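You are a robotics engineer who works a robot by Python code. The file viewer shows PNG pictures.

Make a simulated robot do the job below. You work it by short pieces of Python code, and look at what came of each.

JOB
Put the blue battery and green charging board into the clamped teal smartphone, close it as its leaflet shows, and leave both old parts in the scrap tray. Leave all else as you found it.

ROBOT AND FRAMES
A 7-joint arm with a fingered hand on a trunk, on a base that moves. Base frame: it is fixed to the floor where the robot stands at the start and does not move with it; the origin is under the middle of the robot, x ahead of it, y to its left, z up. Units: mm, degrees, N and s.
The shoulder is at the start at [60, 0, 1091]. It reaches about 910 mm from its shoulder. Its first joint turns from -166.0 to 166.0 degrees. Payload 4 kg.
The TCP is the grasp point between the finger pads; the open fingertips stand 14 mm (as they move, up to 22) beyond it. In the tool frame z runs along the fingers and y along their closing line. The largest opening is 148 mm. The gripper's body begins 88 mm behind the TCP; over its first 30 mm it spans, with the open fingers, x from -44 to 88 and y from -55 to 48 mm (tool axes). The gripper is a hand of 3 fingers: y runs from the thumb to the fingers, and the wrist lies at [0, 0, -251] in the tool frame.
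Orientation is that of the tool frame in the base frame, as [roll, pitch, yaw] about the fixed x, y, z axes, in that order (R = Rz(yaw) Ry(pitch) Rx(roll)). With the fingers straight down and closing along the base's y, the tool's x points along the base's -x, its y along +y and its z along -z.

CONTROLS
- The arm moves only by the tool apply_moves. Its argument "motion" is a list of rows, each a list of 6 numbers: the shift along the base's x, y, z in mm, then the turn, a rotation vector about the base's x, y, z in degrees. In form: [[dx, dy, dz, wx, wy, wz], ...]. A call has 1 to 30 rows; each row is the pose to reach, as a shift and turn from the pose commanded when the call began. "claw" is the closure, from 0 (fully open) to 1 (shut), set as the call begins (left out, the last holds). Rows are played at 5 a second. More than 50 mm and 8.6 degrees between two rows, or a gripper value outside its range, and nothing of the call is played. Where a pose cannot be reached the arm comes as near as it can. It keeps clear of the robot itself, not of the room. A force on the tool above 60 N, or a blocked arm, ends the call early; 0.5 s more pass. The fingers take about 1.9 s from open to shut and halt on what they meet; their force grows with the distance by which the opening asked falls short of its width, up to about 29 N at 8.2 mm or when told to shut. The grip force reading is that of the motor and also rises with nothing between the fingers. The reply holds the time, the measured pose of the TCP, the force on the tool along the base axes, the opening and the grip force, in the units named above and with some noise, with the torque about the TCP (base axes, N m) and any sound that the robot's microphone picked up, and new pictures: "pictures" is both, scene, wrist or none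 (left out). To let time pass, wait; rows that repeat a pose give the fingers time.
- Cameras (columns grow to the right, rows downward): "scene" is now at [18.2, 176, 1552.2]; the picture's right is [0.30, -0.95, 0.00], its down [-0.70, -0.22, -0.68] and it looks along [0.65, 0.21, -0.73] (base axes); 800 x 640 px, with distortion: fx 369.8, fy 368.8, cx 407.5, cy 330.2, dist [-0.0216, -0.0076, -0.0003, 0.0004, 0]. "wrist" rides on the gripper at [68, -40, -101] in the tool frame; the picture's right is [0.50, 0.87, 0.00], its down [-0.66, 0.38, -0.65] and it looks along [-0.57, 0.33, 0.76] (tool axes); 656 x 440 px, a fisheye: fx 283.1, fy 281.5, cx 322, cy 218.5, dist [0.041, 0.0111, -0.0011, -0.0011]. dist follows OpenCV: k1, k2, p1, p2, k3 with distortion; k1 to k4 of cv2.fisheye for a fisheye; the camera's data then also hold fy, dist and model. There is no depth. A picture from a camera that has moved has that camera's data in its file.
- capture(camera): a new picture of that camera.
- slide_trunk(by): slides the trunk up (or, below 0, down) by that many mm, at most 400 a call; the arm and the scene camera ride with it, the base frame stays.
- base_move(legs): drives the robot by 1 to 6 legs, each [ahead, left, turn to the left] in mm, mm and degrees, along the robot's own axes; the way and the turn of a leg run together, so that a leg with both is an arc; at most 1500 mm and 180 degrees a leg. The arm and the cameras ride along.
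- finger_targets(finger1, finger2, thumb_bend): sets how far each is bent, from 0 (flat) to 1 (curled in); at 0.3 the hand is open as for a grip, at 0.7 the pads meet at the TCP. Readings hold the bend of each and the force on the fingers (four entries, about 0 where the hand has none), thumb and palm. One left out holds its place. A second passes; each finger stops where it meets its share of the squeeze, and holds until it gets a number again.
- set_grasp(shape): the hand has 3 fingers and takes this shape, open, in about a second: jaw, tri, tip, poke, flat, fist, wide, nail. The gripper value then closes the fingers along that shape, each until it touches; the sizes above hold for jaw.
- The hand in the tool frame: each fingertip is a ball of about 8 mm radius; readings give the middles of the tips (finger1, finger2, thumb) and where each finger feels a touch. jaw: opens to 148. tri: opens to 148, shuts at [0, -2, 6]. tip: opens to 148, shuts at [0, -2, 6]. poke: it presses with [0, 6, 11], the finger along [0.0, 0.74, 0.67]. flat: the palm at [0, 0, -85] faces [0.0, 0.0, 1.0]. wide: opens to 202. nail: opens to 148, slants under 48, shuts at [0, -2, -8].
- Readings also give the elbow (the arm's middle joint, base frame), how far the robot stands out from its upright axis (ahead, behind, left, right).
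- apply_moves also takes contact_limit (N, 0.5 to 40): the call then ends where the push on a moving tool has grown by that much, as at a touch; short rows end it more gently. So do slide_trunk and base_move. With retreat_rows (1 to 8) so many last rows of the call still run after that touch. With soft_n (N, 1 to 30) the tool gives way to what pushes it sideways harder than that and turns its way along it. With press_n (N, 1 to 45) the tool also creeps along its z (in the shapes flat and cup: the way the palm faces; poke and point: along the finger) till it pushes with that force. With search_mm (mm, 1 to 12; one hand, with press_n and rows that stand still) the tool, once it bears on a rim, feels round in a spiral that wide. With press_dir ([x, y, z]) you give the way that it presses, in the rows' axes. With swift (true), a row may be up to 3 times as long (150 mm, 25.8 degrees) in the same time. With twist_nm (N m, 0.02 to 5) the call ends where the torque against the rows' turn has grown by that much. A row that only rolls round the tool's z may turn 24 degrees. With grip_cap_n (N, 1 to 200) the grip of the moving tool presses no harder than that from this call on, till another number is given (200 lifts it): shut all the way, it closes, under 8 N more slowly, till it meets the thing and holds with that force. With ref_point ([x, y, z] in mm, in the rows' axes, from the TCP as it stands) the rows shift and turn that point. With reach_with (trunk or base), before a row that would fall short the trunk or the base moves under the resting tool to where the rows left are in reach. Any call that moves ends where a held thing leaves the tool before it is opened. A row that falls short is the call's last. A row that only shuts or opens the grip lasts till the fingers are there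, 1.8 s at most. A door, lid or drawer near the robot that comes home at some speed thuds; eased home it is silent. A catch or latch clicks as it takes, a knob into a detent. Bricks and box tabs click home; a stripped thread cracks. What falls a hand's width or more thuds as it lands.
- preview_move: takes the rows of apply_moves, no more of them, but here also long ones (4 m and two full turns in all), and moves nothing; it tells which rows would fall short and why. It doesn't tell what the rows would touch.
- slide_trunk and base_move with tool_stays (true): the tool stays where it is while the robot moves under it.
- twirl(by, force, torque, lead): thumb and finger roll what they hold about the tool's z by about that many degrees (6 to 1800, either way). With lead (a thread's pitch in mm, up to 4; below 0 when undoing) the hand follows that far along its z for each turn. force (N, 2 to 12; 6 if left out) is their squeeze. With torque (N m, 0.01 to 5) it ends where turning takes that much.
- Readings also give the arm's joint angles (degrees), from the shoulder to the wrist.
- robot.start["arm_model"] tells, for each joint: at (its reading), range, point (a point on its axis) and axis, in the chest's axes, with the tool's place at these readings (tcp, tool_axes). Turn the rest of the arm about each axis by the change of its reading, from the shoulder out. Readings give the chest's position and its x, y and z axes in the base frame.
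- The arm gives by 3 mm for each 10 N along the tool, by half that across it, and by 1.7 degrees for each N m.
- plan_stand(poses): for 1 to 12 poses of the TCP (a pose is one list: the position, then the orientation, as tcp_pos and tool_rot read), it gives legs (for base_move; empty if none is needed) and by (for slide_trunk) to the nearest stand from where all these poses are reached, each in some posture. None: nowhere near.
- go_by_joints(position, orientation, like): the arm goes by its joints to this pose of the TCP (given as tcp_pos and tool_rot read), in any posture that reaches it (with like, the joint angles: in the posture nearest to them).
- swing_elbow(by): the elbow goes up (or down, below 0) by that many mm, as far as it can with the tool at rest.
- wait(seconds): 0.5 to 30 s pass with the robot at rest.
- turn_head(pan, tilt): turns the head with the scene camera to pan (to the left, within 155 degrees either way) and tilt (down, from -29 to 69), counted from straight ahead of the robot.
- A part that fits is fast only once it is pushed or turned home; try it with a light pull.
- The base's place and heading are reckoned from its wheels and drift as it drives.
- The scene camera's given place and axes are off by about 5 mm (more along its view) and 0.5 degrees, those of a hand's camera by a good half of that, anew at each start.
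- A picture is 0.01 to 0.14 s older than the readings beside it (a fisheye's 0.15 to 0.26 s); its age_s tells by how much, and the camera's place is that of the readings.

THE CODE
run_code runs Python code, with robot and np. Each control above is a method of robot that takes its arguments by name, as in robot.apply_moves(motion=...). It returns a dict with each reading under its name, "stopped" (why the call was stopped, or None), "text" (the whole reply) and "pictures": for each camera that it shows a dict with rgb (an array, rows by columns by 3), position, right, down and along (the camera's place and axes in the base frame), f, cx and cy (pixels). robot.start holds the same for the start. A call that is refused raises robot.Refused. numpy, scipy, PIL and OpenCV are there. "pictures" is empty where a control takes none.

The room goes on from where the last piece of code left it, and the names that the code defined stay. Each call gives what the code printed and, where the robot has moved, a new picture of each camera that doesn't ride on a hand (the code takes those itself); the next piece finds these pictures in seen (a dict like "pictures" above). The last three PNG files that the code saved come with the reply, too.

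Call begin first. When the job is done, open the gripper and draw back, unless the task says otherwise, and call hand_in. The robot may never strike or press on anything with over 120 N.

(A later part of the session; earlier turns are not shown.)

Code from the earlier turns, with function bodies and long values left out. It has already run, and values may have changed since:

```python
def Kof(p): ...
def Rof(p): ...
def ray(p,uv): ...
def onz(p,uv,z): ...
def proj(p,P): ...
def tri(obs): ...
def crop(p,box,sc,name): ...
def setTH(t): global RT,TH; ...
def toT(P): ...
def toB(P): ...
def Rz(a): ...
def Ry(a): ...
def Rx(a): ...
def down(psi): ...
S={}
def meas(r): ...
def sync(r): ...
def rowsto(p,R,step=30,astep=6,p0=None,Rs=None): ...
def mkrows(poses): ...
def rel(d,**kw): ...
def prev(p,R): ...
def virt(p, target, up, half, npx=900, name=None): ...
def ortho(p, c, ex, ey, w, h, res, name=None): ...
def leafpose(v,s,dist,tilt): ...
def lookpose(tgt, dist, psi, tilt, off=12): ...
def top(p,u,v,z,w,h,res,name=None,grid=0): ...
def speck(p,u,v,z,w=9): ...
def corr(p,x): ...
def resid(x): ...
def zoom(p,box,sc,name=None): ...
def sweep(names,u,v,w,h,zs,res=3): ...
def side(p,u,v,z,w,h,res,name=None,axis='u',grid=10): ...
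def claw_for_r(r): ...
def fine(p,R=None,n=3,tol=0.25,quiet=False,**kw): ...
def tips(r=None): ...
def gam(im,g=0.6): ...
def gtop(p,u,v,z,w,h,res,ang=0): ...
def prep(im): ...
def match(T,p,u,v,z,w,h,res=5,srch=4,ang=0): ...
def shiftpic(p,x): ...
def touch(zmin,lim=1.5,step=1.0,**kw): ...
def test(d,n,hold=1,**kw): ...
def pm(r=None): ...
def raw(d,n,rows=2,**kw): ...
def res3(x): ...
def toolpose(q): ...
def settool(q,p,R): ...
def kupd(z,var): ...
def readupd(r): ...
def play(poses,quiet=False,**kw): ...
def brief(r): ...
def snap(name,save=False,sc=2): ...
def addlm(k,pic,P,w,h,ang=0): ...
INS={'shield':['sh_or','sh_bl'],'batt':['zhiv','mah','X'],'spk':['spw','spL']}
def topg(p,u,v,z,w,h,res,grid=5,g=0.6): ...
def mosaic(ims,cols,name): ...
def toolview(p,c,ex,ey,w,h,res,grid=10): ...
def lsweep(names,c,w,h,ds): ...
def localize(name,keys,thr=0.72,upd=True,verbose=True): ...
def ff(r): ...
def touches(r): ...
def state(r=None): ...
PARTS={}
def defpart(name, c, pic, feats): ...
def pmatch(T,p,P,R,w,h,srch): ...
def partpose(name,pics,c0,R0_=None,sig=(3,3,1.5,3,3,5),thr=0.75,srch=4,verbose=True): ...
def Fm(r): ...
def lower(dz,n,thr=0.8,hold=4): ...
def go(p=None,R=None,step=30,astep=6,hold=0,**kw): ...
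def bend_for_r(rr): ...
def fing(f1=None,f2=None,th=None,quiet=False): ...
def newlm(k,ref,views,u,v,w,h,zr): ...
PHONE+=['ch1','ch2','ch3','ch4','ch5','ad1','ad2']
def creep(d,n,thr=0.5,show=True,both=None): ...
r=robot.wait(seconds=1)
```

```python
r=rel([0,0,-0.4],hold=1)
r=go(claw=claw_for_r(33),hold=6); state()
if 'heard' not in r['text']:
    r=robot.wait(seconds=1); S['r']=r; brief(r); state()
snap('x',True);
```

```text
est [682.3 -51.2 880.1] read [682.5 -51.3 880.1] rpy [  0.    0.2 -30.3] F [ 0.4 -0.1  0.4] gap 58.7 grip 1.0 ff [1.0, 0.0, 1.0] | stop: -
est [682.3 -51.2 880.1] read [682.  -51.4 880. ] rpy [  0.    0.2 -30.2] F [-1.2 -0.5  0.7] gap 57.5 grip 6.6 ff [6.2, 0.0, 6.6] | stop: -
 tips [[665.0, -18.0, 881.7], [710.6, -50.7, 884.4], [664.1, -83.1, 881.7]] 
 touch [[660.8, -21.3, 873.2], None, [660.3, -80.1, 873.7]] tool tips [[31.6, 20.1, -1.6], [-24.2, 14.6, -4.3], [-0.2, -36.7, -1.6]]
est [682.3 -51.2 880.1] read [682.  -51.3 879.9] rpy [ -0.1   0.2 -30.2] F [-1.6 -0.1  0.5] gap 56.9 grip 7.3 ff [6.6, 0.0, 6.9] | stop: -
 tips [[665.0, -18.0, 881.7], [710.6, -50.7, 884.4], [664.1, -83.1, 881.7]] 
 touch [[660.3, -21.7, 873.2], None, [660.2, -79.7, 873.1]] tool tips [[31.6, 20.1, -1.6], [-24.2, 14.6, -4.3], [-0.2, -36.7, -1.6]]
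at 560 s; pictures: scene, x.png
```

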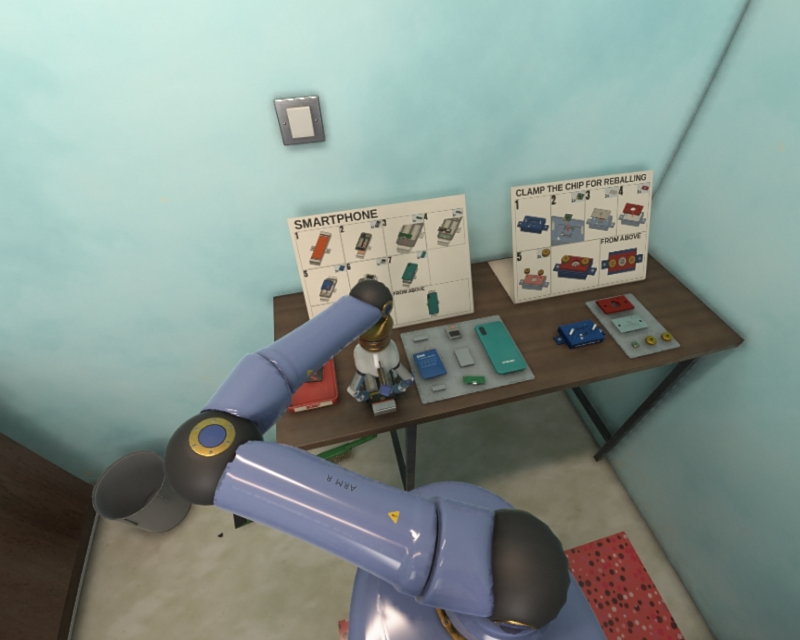

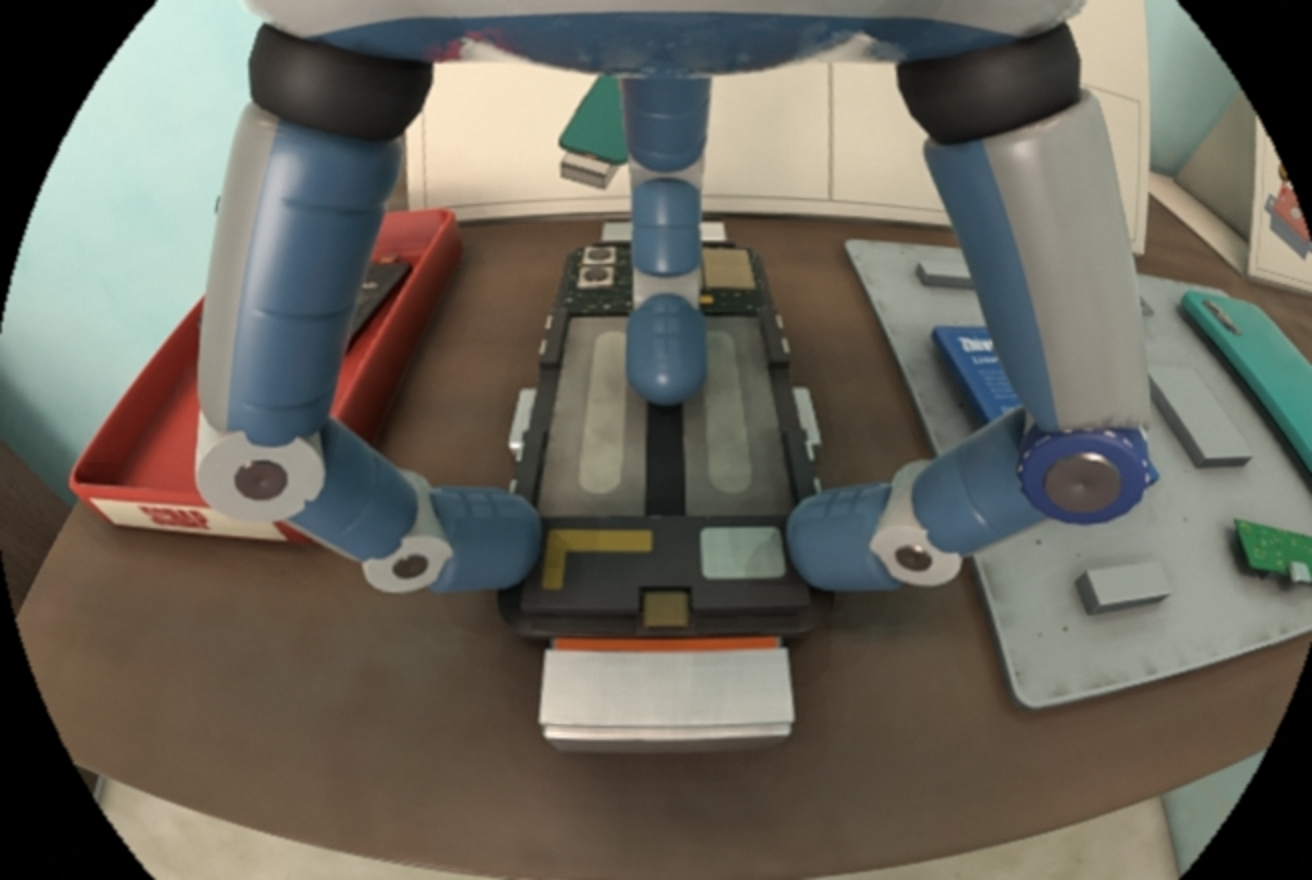

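```python
r=go(grip_cap_n=10,hold=4)
for i in range(6):
    r=rel([0,0,1.0],hold=1); state()
    if 'heard' in r['text'] or r['stopped']: break
snap('x',True);
```

```text
est [682.3 -51.2 880.1] read [681.9 -51.6 879.9] rpy [ -0.1   0.2 -30.2] F [-1.2 -0.4  0.6] gap 49.5 grip 5.0 ff [8.9, 0.0, 10.0] | stop: -
est [682.3 -51.2 881.1] read [681.9 -51.6 879.9] rpy [  0.    0.2 -30.2] F [-2.2 -1.7 -0.1] gap 49.6 grip 5.3 ff [9.4, 0.0, 10.9] | stop: -
 tips [[664.9, -18.2, 882.3], [706.8, -51.3, 887.2], [664.1, -83.1, 882.7]] 
 touch [[661.0, -21.9, 873.6], None, [660.2, -80.4, 874.2]] tool tips [[31.6, 19.9, -1.2], [-21.2, 12.2, -6.1], [-0.2, -36.7, -1.6]]
est [682.3 -51.2 882. ] read [682.3 -50.4 881.4] rpy [ -0.    0.1 -30. ] F [-1.6 -2.4 -0.3] gap 50.1 grip 6.9 ff [8.7, 0.0, 9.9] | stop: -
 tips [[663.8, -17.9, 884.3], [706.7, -51.1, 889.6], [664.1, -83.1, 883.6]] 
 touch [[661.3, -21.2, 874.8], None, [660.4, -79.7, 874.8]] tool tips [[32.7, 19.6, -2.3], [-21.1, 12.3, -7.6], [-0.2, -36.7, -1.6]]
est [682.3 -51.2 883.1] read [682.2 -51.5 883.1] rpy [ -0.    0.2 -30.1] F [-0.2 -0.9 -1. ] gap 39.5 grip 10.3 ff [0.0, 0.1, 0.1] | stop: stopped in row 2: the held thing left the tool; the commande
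 tips [[669.0, -27.3, 892.7], [708.9, -49.9, 892.2], [668.8, -76.1, 890.9]] 
 touch None tool tips [[23.5, 14.0, -9.6], [-22.4, 14.4, -9.1], [-0.7, -28.3, -7.8]]
at 565 s; pictures: scene, x.png
```

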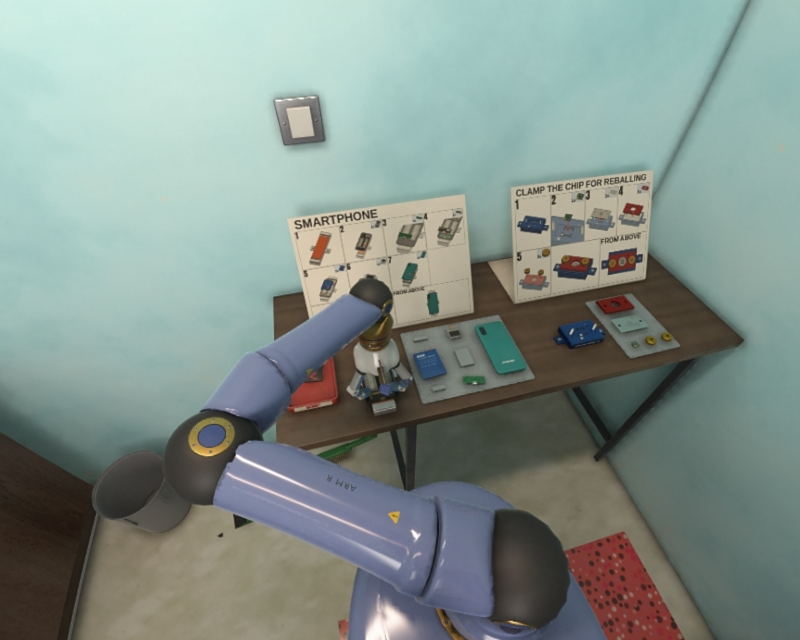

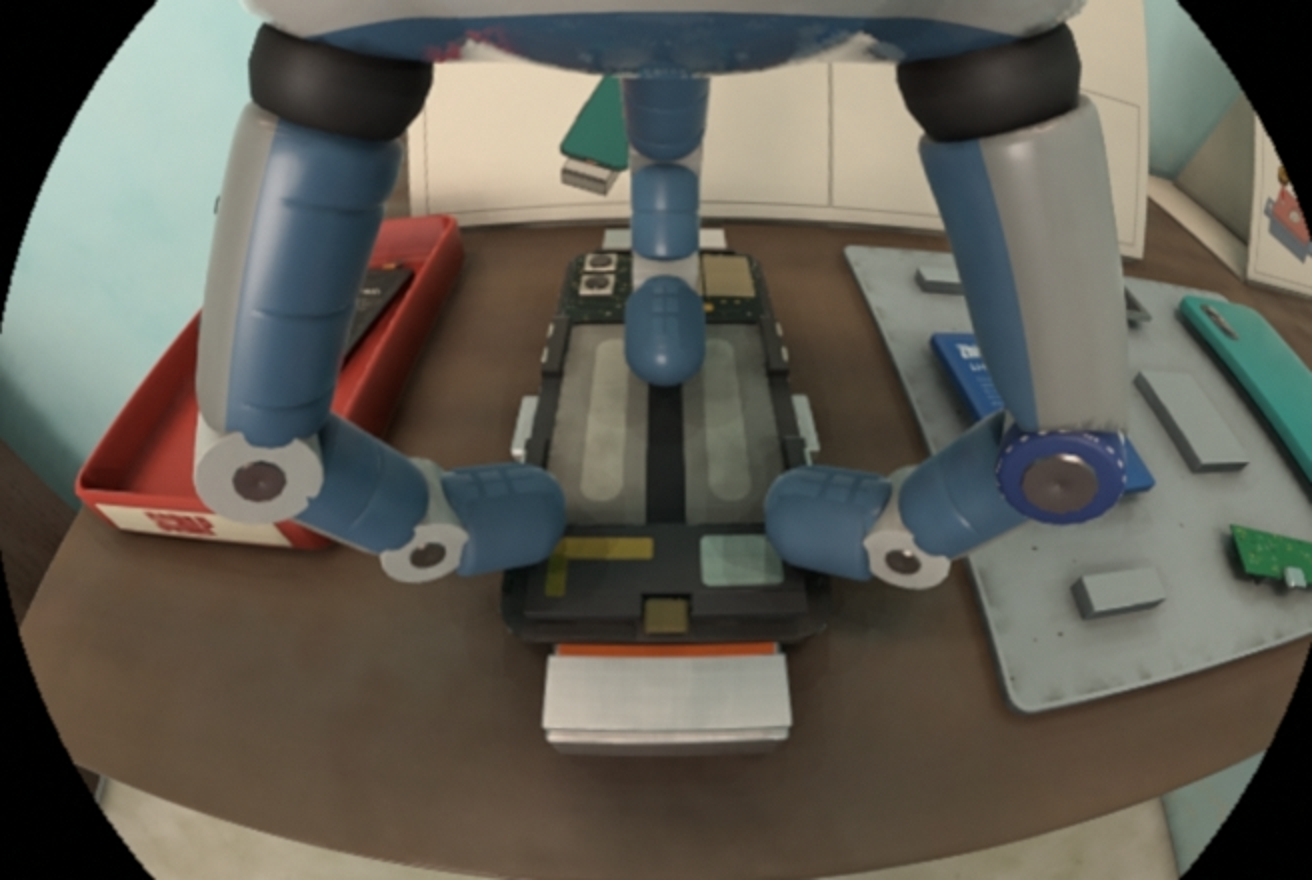

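```python
RS=Ry(-15)@down(-30)
go([681,-51.2,896],RS,quiet=True)
r=go(claw=claw_for_r(43),hold=5,grip_cap_n=7,quiet=True); r=go(claw=claw_for_r(39.3),hold=8); robot.wait(seconds=1.5)
q=snap('x'); q=localize('x',PHONE+INS['spk']); state(); partpose('spk',q,PARTS['spk']['c'],sig=(3,3,.3,1,1,3))
go([681,-51.2,889.5],RS,quiet=True,step=3)
r=creep([0,0,-0.5],12,thr=1.5); state()
r=go(claw=claw_for_r(37.2),hold=6); state()
r=go(claw=claw_for_r(33),hold=10); state()
```

```text
est [681.1 -51.  896.9] read [681.8 -49.8 897.3] rpy [  7.8 -12.7 -30.9] F [0.  0.1 0.1] gap 62.9 grip 0.0 ff [0.0, 0.0, 0.0] | stop: -
loc x 10 rms 0.19 dx [ 0.59 -0.15  0.5   0.03 -0.01 -0.01] tool [680.74 -50.51 897.15] [  7.82 -12.7  -30.95] est [681.11 -50.97 896.91]
 tips [[662.7, -16.5, 890.9], [718.6, -51.4, 906.2], [662.3, -83.6, 891.4]] 
 touch None tool tips [[33.8, 20.0, 1.4], [-33.8, 18.9, 0.8], [0.4, -38.2, 0.6]]
spk [0, 1, 2, 3, 4, 5, 6, 7] rms 0.18 c [660.42 -51.16 875.19] rpy [-0.18  0.41 -0.15] sd [0.16 0.06 0.19 0.41 0.57 0.33] | to seat [-0.33  0.04  0.19]
[680.95 -51.21 888.91] [0.  0.  0.1] [-0.2  0.  -0.3] None 
[680.99 -51.27 888.3 ] [0.  0.  0.4] [-0.2  0.4  0.6] [None, None, [660.8, -84.9, 872.5]] 
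[680.99 -51.27 887.8 ] [0.  0.  0.5] [-0.  -0.1  0.7] [None, None, [659.9, -84.6, 871.2]] 
[681.02 -51.31 887.24] [0.4 0.1 1.9] [0.  0.3 2.8] [None, None, [661.1, -84.4, 873.0]] 
 tips [[662.8, -17.1, 880.9], [718.6, -51.8, 896.5], [661.6, -86.1, 882.2]] 
 touch [None, None, [661.1, -84.4, 873.0]] tool tips [[33.8, 20.0, 1.4], [-33.8, 18.9, 0.8], [0.0, -40.2, -0.2]]
est [681.  -51.3 887.1] read [681.3 -50.4 886.3] rpy [  7.8 -13.2 -31. ] F [-1.1  0.4  0.3] gap 59.3 grip 3.0 ff [1.9, 0.1, 1.5] | stop: -
 tips [[662.4, -17.7, 882.2], [714.4, -51.5, 897.4], [663.6, -83.0, 883.4]] 
 touch [[662.3, -22.8, 873.9], None, [661.3, -79.3, 874.9]] tool tips [[33.5, 19.4, -0.1], [-30.3, 17.2, -1.3], [-0.5, -36.4, -0.9]]
est [681.  -51.2 887. ] read [681.2 -50.6 886. ] rpy [  7.9 -13.2 -30.8] F [-0.3 -0.4  0. ] gap 57.4 grip 7.0 ff [6.3, 0.1, 6.9] | stop: -
 tips [[663.8, -17.9, 883.2], [707.2, -51.8, 898.0], [662.7, -84.0, 884.4]] 
 touch [[663.1, -21.7, 874.4], None, [661.4, -80.1, 874.1]] tool tips [[31.9, 20.0, -0.8], [-24.6, 13.5, -3.8], [-0.4, -37.6, -2.2]]
at 581 s; pictures: scene
```

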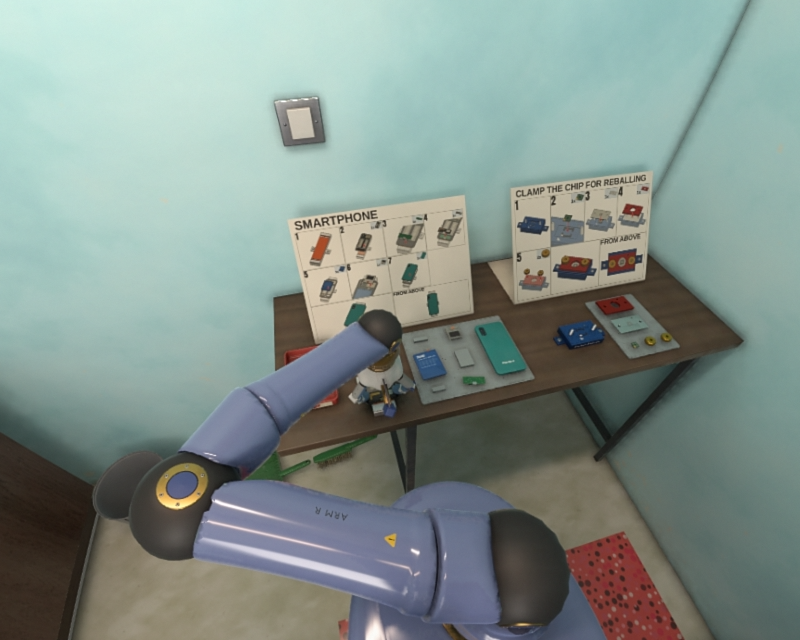

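```python
def step(dz,hold=4):
    r=rel([0,0,dz],hold=0,quiet=True); h=[l for l in r['text'].split('\n') if 'heard' in l]; st=r['stopped']
    r=robot.wait(seconds=0.5); S['r']=r; h+=[l for l in r['text'].split('\n') if 'heard' in l]
    print(S['p'].round(2),ff(r),'g',r['grip_force'],'F',Fm(r).round(1),touches(r),np.array(r['fingertips'])[:,2],h,(st or '')[:50])
    return r,h,st
for i in range(7):
    r,h,st=step(-0.6)
    if Fm(r)[2]>5: break
```

```text
[681.12 -51.28 886.41] [6.9 0.1 7.6] g 6.8 F [-0.6 -1.1 -0.2] [[662.6, -22.5, 873.8], None, [660.9, -80.2, 873.8]] [-0.8 -3.8 -2.2] [] 
[681.12 -51.28 885.81] [6.9 0.  8.1] g 6.9 F [ 2.  -1.   0.9] [[662.6, -22.5, 873.2], None, [661.7, -79.9, 872.4]] [-0.8 -3.8 -2.2] [] 
[681.12 -51.28 885.21] [7.4 0.  8.1] g 6.5 F [ 1.1 -0.7  3.2] [[662.3, -21.9, 872.7], None, [661.2, -80.2, 871.8]] [-0.8 -3.8 -2.2] [] 
[681.12 -51.28 884.61] [7.5 0.  8.2] g 7.4 F [ 0.6 -0.7  3.4] [[662.8, -21.9, 872.7], None, [661.8, -79.0, 872.9]] [-0.8 -3.8 -2.2] [] 
[681.14 -51.29 884.  ] [7.9 0.  9.4] g 7.1 F [ 2.  -1.   4.5] [[662.4, -22.0, 871.2], None, [661.4, -79.9, 871.7]] [-0.8 -3.8 -2.2] [] 
[681.14 -51.29 883.4 ] [8.2 0.  9. ] g 6.6 F [ 1.  -0.8  5.9] [[662.9, -21.6, 871.4], None, [662.0, -79.7, 871.0]] [-1.  -3.8 -2.2] []
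at 587 s; pictures: scene
```

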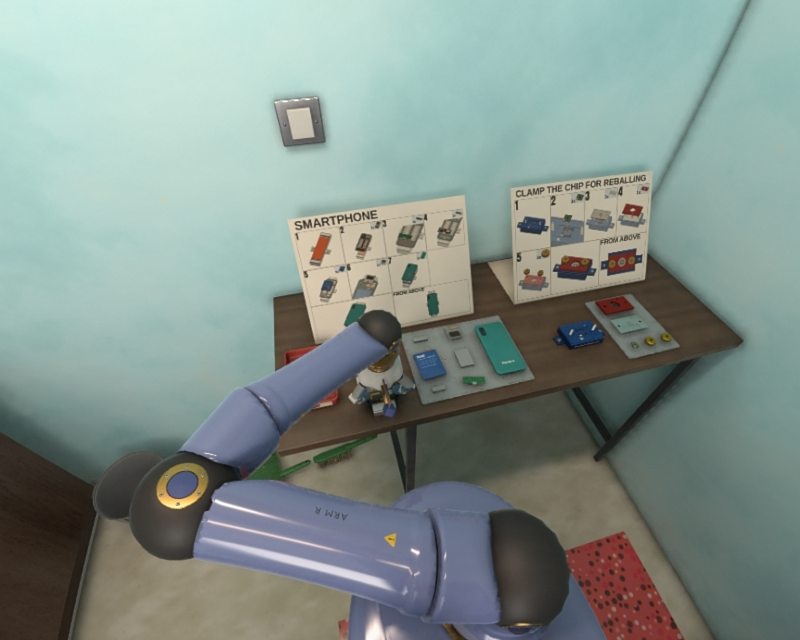

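```python
r,h,st=step(2.0)
for i in range(10):
    r,h,st=step(0.7)
    if h or st or ff(r).max()<1: break
snap('x',True);
```

```text
[681.15 -51.31 885.38] [6.9 0.  7.9] g 7.0 F [ 2.6 -1.   1.9] [[661.8, -22.0, 873.2], None, [661.9, -80.2, 872.7]] [-1.  -3.8 -2.2] [] 
[681.15 -51.31 886.08] [6.8 0.  7.2] g 7.2 F [ 1.1 -0.2  1.1] [[662.4, -22.9, 873.2], None, [661.5, -80.2, 874.1]] [-1.  -3.8 -2.2] [] 
[681.15 -51.31 886.68] [6.8 0.1 7.7] g 7.1 F [ 2.2 -0.6 -0.3] [[662.2, -22.1, 874.1], None, [661.6, -80.1, 874.5]] [-1.  -3.8 -2.2] [] 
[681.13 -51.26 887.99] [0.  0.1 0.1] g 0.1 F [ 0.4 -0.   0.4] None [-6.8 -7.8 -7.3] [] stopped in row 1: the held thing left the tool; th
at 592 s; pictures: scene, x.png
```

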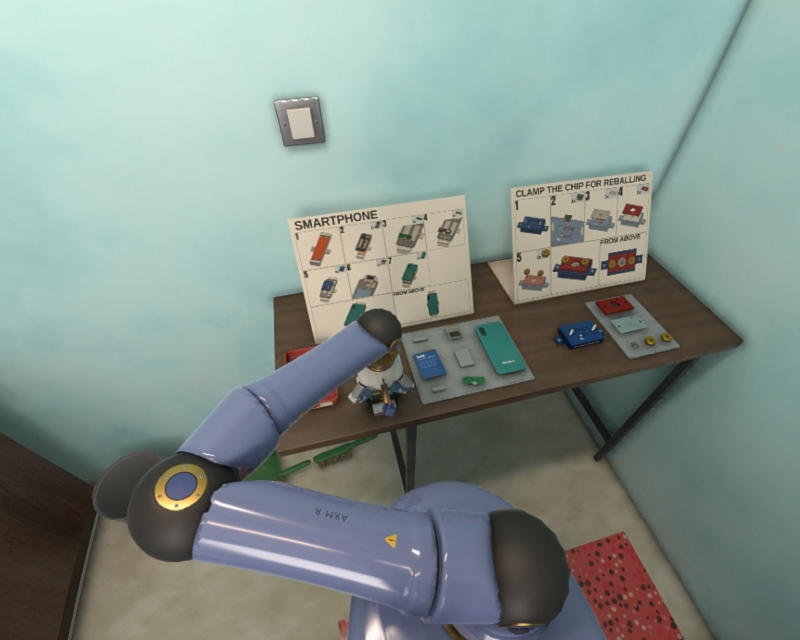

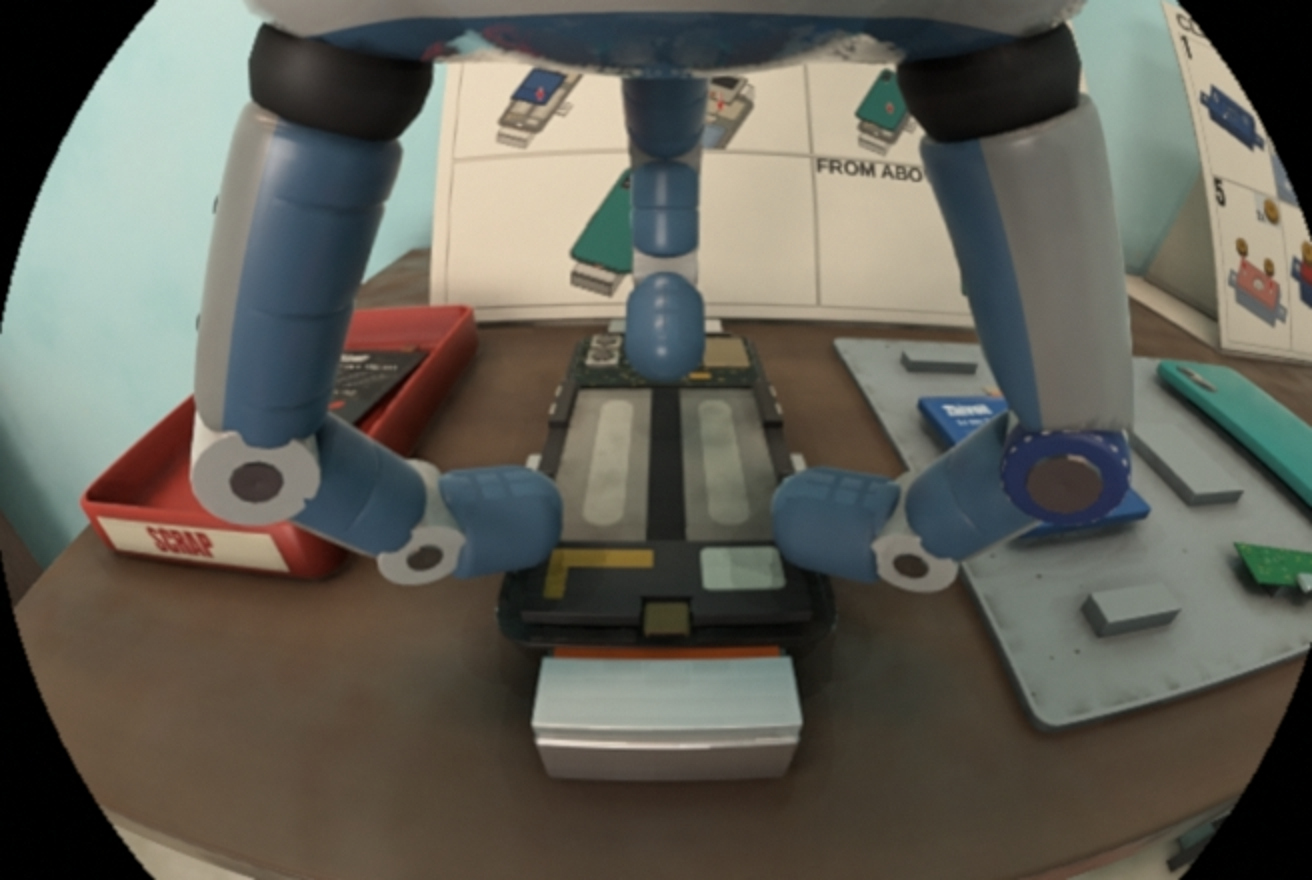

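```python
go([675,-51.2,905],down(-30),quiet=True)
r=go(claw=claw_for_r(24.5),grip_cap_n=8,hold=3,quiet=True)
for psi in (-110,-190): go([665,-51.2,900],down(psi),quiet=True)
RS=Ry(-2.8)@down(-270)
print(prev([653.5,-51.2,885],RS))
r=go([653.5,-51.2,885],RS); print(r['joint angles'])
q=snap('x'); q=localize('x',PHONE+INS['spk']); state()
go([653.5,-51.2,877],RS,quiet=True,step=3)
q=snap('x'); q=localize('x',PHONE+INS['spk'])
go([653.5,-51.2,875.2],RS,quiet=True,step=3)
r=creep([0,0,-0.3],14,thr=0.9); state()
snap('x',True);
```

```text
every row is in reach
fingertips at the last pose, as now bent (base frame): [[621.0, 175.0, 892.0], [605.0, 214.0, 892.0], [647.0, 209.0, 894.0]]
est [652.8 -51.8 884.1] read [652.4 -52.3 883.5] rpy [-2.9 -0.3 89.7] F [-0.1  0.6 -0.4] gap 32.0 grip 0.0 ff [0.0, 0.0, 0.0] | stop: -
[-71.2, 84.7, -93.9, 123.9, 85.9, 88.7, 128.4]
loc x 17 rms 0.21 dx [ 0.06 -0.33  0.25 -0.05  0.01 -0.  ] tool [652.6  -52.56 884.04] [-2.84 -0.26 89.83] est [652.83 -51.82 884.12]
 tips [[640.8, -74.1, 891.6], [640.7, -32.0, 891.7], [676.7, -52.5, 892.9]] 
 touch None tool tips [[21.7, 11.4, -8.2], [-20.4, 11.6, -8.2], [0.0, -24.5, -7.6]]
loc x 17 rms 0.16 dx [-0.83 -0.49  0.15 -0.03 -0.03 -0.01] tool [653.79 -51.57 877.16] [-2.74  0.28 89.82] est [653.58 -51.27 876.95]
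[653.56 -51.24 874.96] [0. 0. 0.] [-0.1  0.   0.4] None 
[653.57 -51.19 874.57] [0.  0.1 0.1] [ 0.5 -0.1 -0. ] None 
[653.57 -51.19 874.27] [0. 0. 0.] [ 0.4 -0.1  0.1] None 
[653.58 -51.14 873.92] [0. 0. 0.] [-0.3  0.1 -0. ] None 
[653.6  -51.08 873.57] [0.1 0.  0. ] [-0. -0.  0.] None 
[653.6  -51.08 873.27] [0.  0.  0.1] [ 0.1 -0.3 -0.4] None 
[653.6  -51.08 872.97] [0.1 0.1 0. ] [-0.1  0.1 -0.2] None 
[653.59 -50.99 872.67] [0.1 0.  0. ] [ 0.2 -0.4 -0.2] None 
[653.59 -50.99 872.37] [0. 0. 0.] [-0.1 -0.  -0.2] None 
[653.59 -50.99 872.07] [0. 0. 0.] [-0.1  0.3 -0. ] None 
[653.59 -50.99 871.77] [0.1 0.1 0.1] [0.4 0.2 0.2] None 
[653.7  -50.9  871.47] [1.5 0.3 0.1] [-0.4 -0.6  1.6] [[646.7, -68.7, 871.5], [646.7, -32.5, 870.9], None] 
 tips [[641.9, -72.6, 879.1], [641.7, -30.5, 879.1], [677.8, -50.9, 880.3]] 
 touch [[646.7, -68.7, 871.5], [646.7, -32.5, 870.9], None] tool tips [[21.7, 11.4, -8.2], [-20.4, 11.6, -8.2], [0.0, -24.5, -7.6]]
at 617 s; pictures: scene, x.png
```

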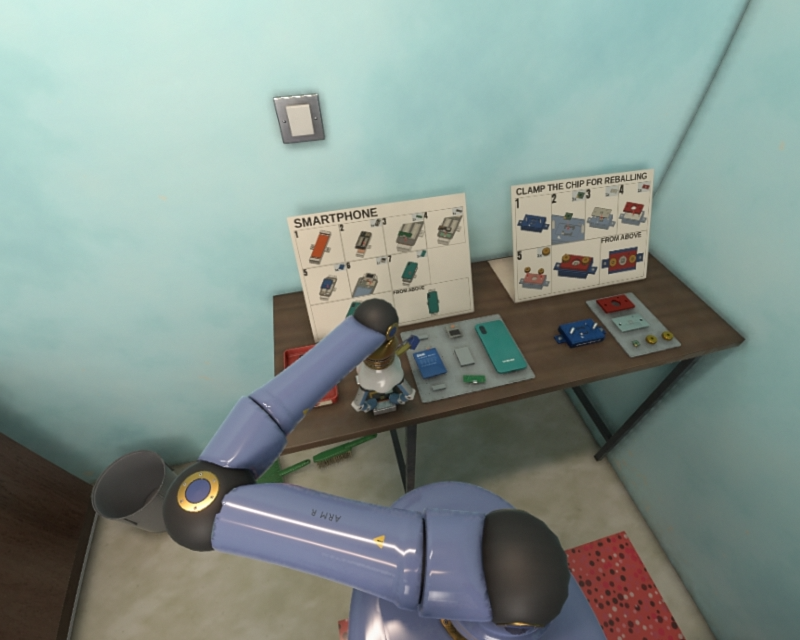

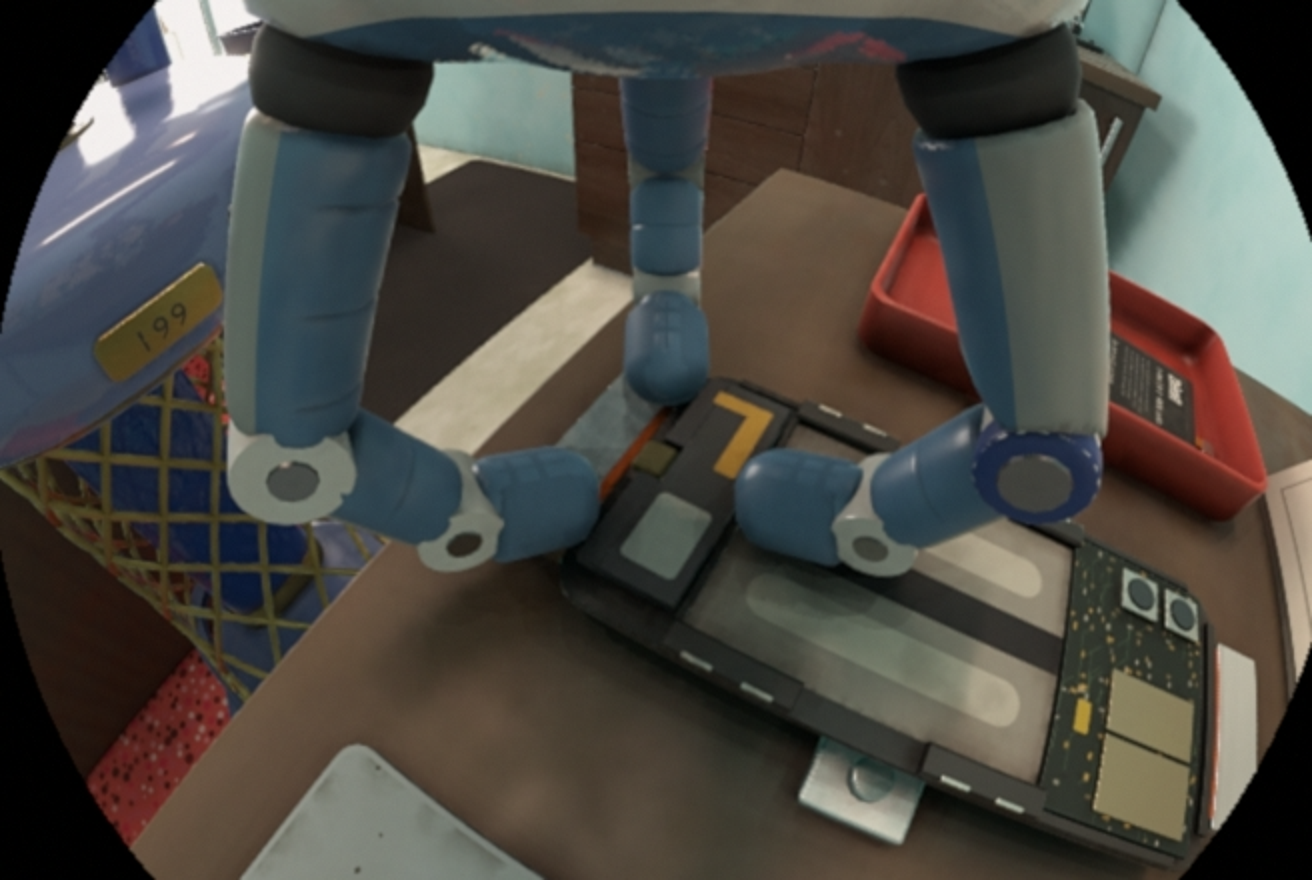

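```python
r,h,st=step(0.3)
r=go(claw=claw_for_r(16),grip_cap_n=5,hold=8); state()
r,h,st=step(0)
snap('x',True);
```

```text
[653.76 -50.88 871.83] [0.2 0.2 0.1] g 0.1 F [-0.1  0.3  0.6] None [-8.  -8.2 -7.6] [] 
est [653.8 -50.8 871.9] read [654.2 -50.5 872.9] rpy [-2.9 -0.1 89.9] F [0.  0.1 1.2] gap 23.7 grip 4.5 ff [3.5, 3.3, 6.7] | stop: -
 tips [[643.8, -65.6, 881.0], [643.4, -35.8, 880.6], [676.5, -50.2, 880.8]] 
 touch [[651.2, -62.1, 872.6], [650.2, -39.1, 872.4], [672.5, -51.4, 873.6]] tool tips [[14.8, 9.5, -9.6], [-15.0, 9.9, -9.2], [-0.6, -23.1, -7.8]]
[653.79 -50.85 871.89] [3.7 3.4 6.7] g 4.9 F [-0.3  0.3  1.9] [[651.1, -63.2, 872.3], [650.5, -38.9, 872.8], [671.7, -51.6, 873.5]] [-9.6 -9.2 -7.8] []
at 622 s; pictures: scene, x.png
```

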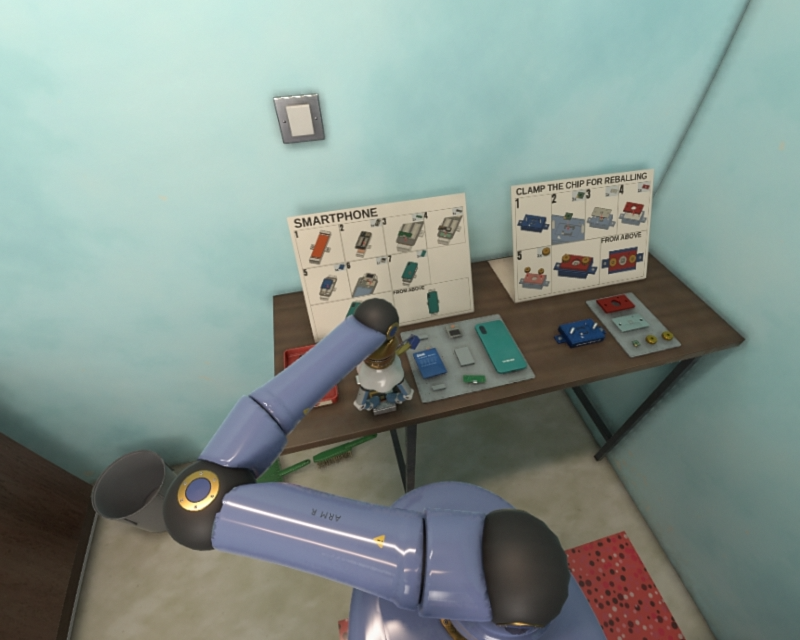

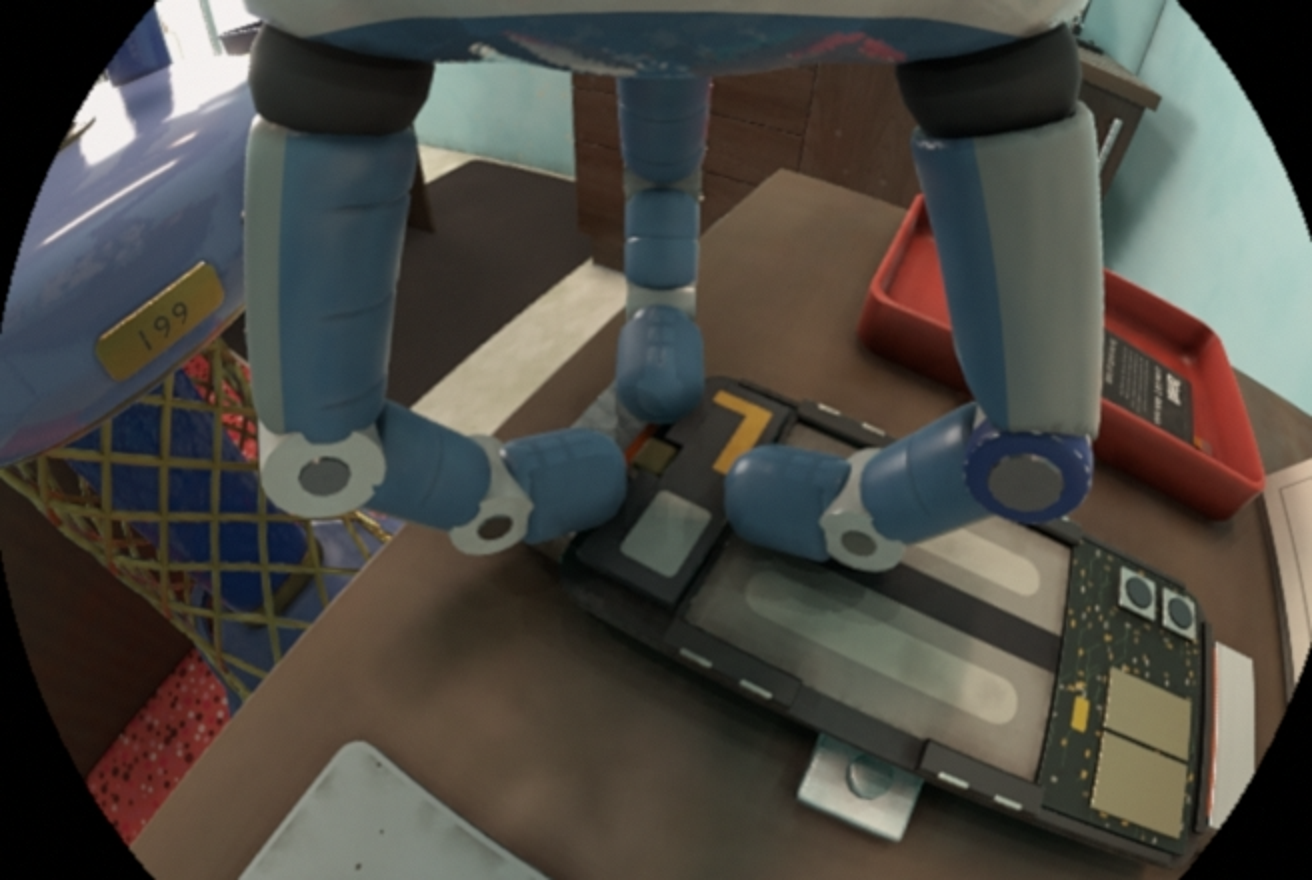

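```python
r=go(grip_cap_n=7,hold=4); state()
for i in range(10):
    r,h,st=step(0.6)
    if h or st or ff(r).max()<1: break
snap('x',True);
```

```text
est [653.8 -50.8 871.9] read [654.2 -50.5 872.8] rpy [-2.9 -0.1 89.9] F [-0.7 -0.   1.4] gap 23.7 grip 7.3 ff [4.6, 4.5, 9.0] | stop: -
 tips [[643.8, -65.6, 881.0], [643.4, -35.8, 880.6], [676.5, -50.2, 880.8]] 
 touch [[651.0, -62.4, 872.8], [650.8, -38.2, 873.2], [671.8, -51.7, 873.7]] tool tips [[14.8, 9.5, -9.6], [-15.0, 9.9, -9.2], [-0.6, -23.1, -7.8]]
[653.79 -50.85 872.49] [4.5 4.4 9. ] g 7.1 F [ 0.1 -0.3  0.7] [[650.6, -63.1, 873.0], [650.5, -38.6, 873.0], [671.4, -51.3, 874.2]] [-9.6 -9.2 -7.8] [] 
[653.85 -50.88 873.06] [4.3 4.2 8.3] g 7.3 F [-0.2 -0.1 -2.1] [[651.5, -62.3, 874.2], [651.0, -38.1, 874.1], [671.1, -52.1, 874.9]] [-9.6 -9.2 -7.8] [] 
[653.89 -50.92 873.66] [3.8 3.8 7.3] g 7.3 F [-0.6  1.7 -4. ] [[650.6, -62.9, 874.5], [650.7, -38.9, 874.9], [671.9, -52.8, 874.3]] [-9.6 -9.2 -7.8] [] 
[653.88 -50.99 874.27] [3.8 3.8 6.7] g 6.9 F [-1.1  0.4 -5.1] [[651.2, -62.8, 874.6], [650.2, -39.0, 875.4], [672.4, -51.9, 874.8]] [-9.6 -9.2 -7.8] [] 
[653.88 -50.99 874.87] [3.8 4.  6.7] g 6.9 F [-1.3 -0.3 -5. ] [[650.5, -63.5, 875.2], [650.9, -39.3, 876.4], [672.2, -52.2, 875.7]] [-9.6 -9.2 -7.8] [] 
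[653.91 -51.04 876.77] [0.1 0.1 0. ] g 0.0 F [-0.1  0.2 -0. ] None [-7.8 -8.  -8.4] [] stopped in row 1: the held thing left the tool; th
at 629 s; pictures: scene, x.png
```

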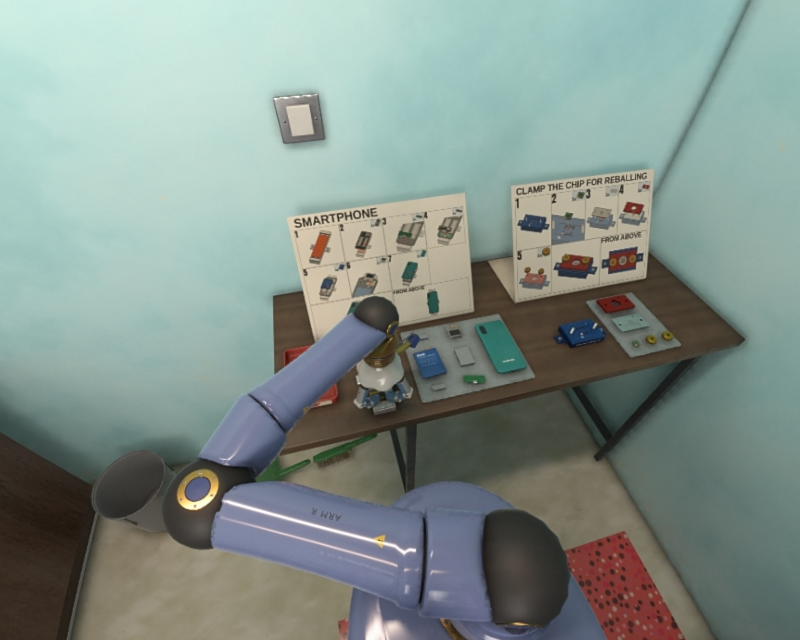

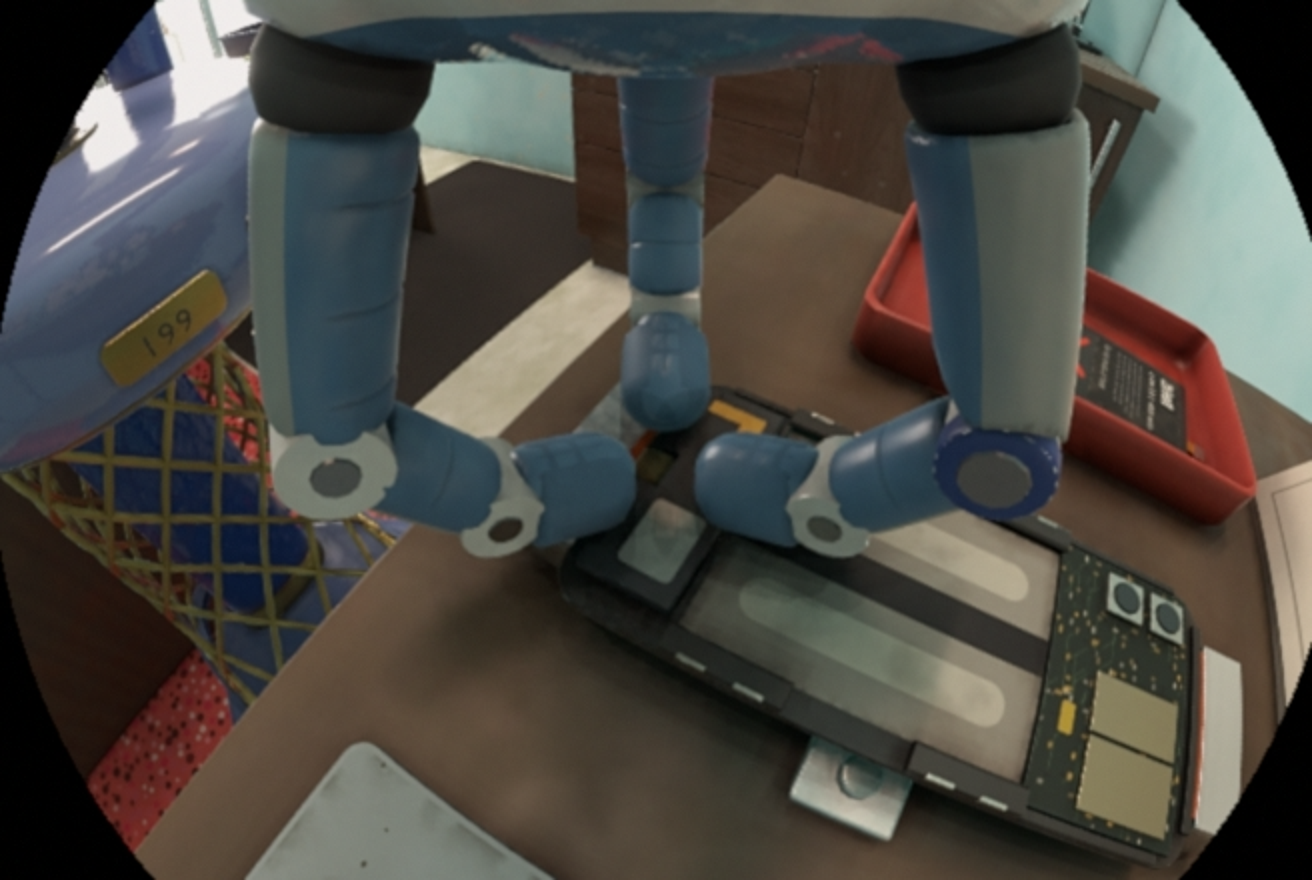

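```python
go([653.7,-51.2,879],RS,quiet=True)
r=go(claw=claw_for_r(24.5),grip_cap_n=5,hold=6,quiet=True); robot.wait(seconds=1)
q=snap('x'); q=localize('x',PHONE+INS['spk']); partpose('spk',q,PARTS['spk']['c'],sig=(3,3,.3,1,1,3))
go([653.7,-51.2,873.2],RS,quiet=True,step=3)
r=creep([0,0,-0.3],14,thr=0.9); 
r,h,st=step(0.2)
r=go(claw=claw_for_r(13),hold=6); state()
r=go(grip_cap_n=16,hold=6); state()
for i in range(8):
    r,h,st=step(1.0)
    if h or st or ff(r).max()<1: break
snap('x',True);
```

```text
loc x 18 rms 0.47 dx [-0.03  0.55 -0.04 -0.02 -0.04 -0.01] tool [654.04 -51.38 878.56] [-2.93 -0.22 89.78] est [653.81 -51.15 878.4 ]
spk [0, 1, 2, 3, 4, 5, 6, 7] rms 0.16 c [660.6  -51.09 874.71] rpy [ 0.19 -0.42 -0.23] sd [0.09 0.23 0.36 0.34 0.61 0.13] | to seat [-0.15  0.11 -0.29]
[653.71 -51.19 872.89] [0. 0. 0.] [-0.3 -0.2  0. ] None 
[653.71 -51.19 872.59] [0.  0.  0.1] [-0.2 -0.3 -0.3] None 
[653.73 -51.17 872.35] [0. 0. 0.] [-0.5  0.1  0. ] None 
[653.8  -51.16 872.04] [0.2 0.  0. ] [-0.4 -0.   0. ] None 
[653.8  -51.16 871.74] [0.2 0.  0.1] [ 0.3 -0.   0.6] None 
[653.79 -51.17 871.41] [2.  1.  0.1] [-0.1 -0.8  2.5] [[646.6, -69.2, 871.6], [645.7, -32.9, 870.6], None] 
[653.79 -51.17 871.61] [2.3 1.3 0. ] g 0.0 F [ 0.4 -0.2  3. ] [[646.3, -69.4, 871.2], [645.9, -33.0, 871.6], None] [-7.5 -8.3 -7.5] [] 
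est [653.8 -51.2 871.6] read [653.7 -51.1 871.9] rpy [-3.1 -0.3 89.8] F [ 0.3 -0.6  2.4] gap 25.3 grip 4.8 ff [3.1, 3.0, 6.8] | stop: -
 tips [[643.1, -67.4, 880.7], [643.0, -35.3, 879.7], [675.6, -51.8, 881.4]] 
 touch [[649.4, -65.2, 873.0], [650.3, -37.7, 872.2], [670.4, -52.4, 874.6]] tool tips [[16.2, 10.2, -9.6], [-15.9, 10.4, -8.6], [0.6, -22.3, -8.7]]
est [653.9 -51.2 871.6] read [654.5 -51.6 871.8] rpy [-3.1 -0.3 89.7] F [-1.6 -0.5  2.1] gap 22.7 grip 16.1 ff [9.8, 10.6, 19.0] | stop: -
 tips [[643.2, -64.0, 880.9], [643.9, -37.9, 881.4], [675.7, -51.8, 881.4]] 
 touch [[650.5, -60.9, 872.9], [649.6, -41.8, 874.3], [672.1, -53.0, 874.0]] tool tips [[12.8, 10.2, -9.8], [-13.3, 9.5, -10.3], [0.6, -22.3, -8.7]]
[653.88 -51.22 872.59] [ 9.9 10.2 19.1] g 15.8 F [-2.  -0.8 -1. ] [[651.4, -60.9, 875.1], [650.5, -40.8, 874.2], [671.9, -51.6, 874.8]] [ -9.8 -10.3  -8.1] [] 
[653.88 -51.22 873.59] [ 9.8 10.  19.7] g 16.1 F [-1.1 -0.4 -2.6] [[650.8, -62.2, 875.7], [650.3, -40.9, 874.9], [672.5, -52.8, 874.1]] [ -9.3 -10.3  -7. ] [] 
[653.88 -51.29 874.58] [ 9.8 10.4 17.5] g 16.3 F [-2.7 -0.1 -5.4] [[650.4, -61.3, 876.5], [651.0, -41.2, 877.0], [672.1, -52.9, 875.2]] [-9.3 -8.9 -7. ] [] 
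[653.83 -51.24 875.6 ] [16.   9.8 14.5] g 16.6 F [ 0.1 -0.4  0.2] [[650.0, -53.6, 883.0], [648.5, -48.6, 883.1], [671.1, -48.5, 874.3]] [-13.8 -13.7  -6. ] ['heard: pop']
at 648 s; pictures: scene, x.png
```

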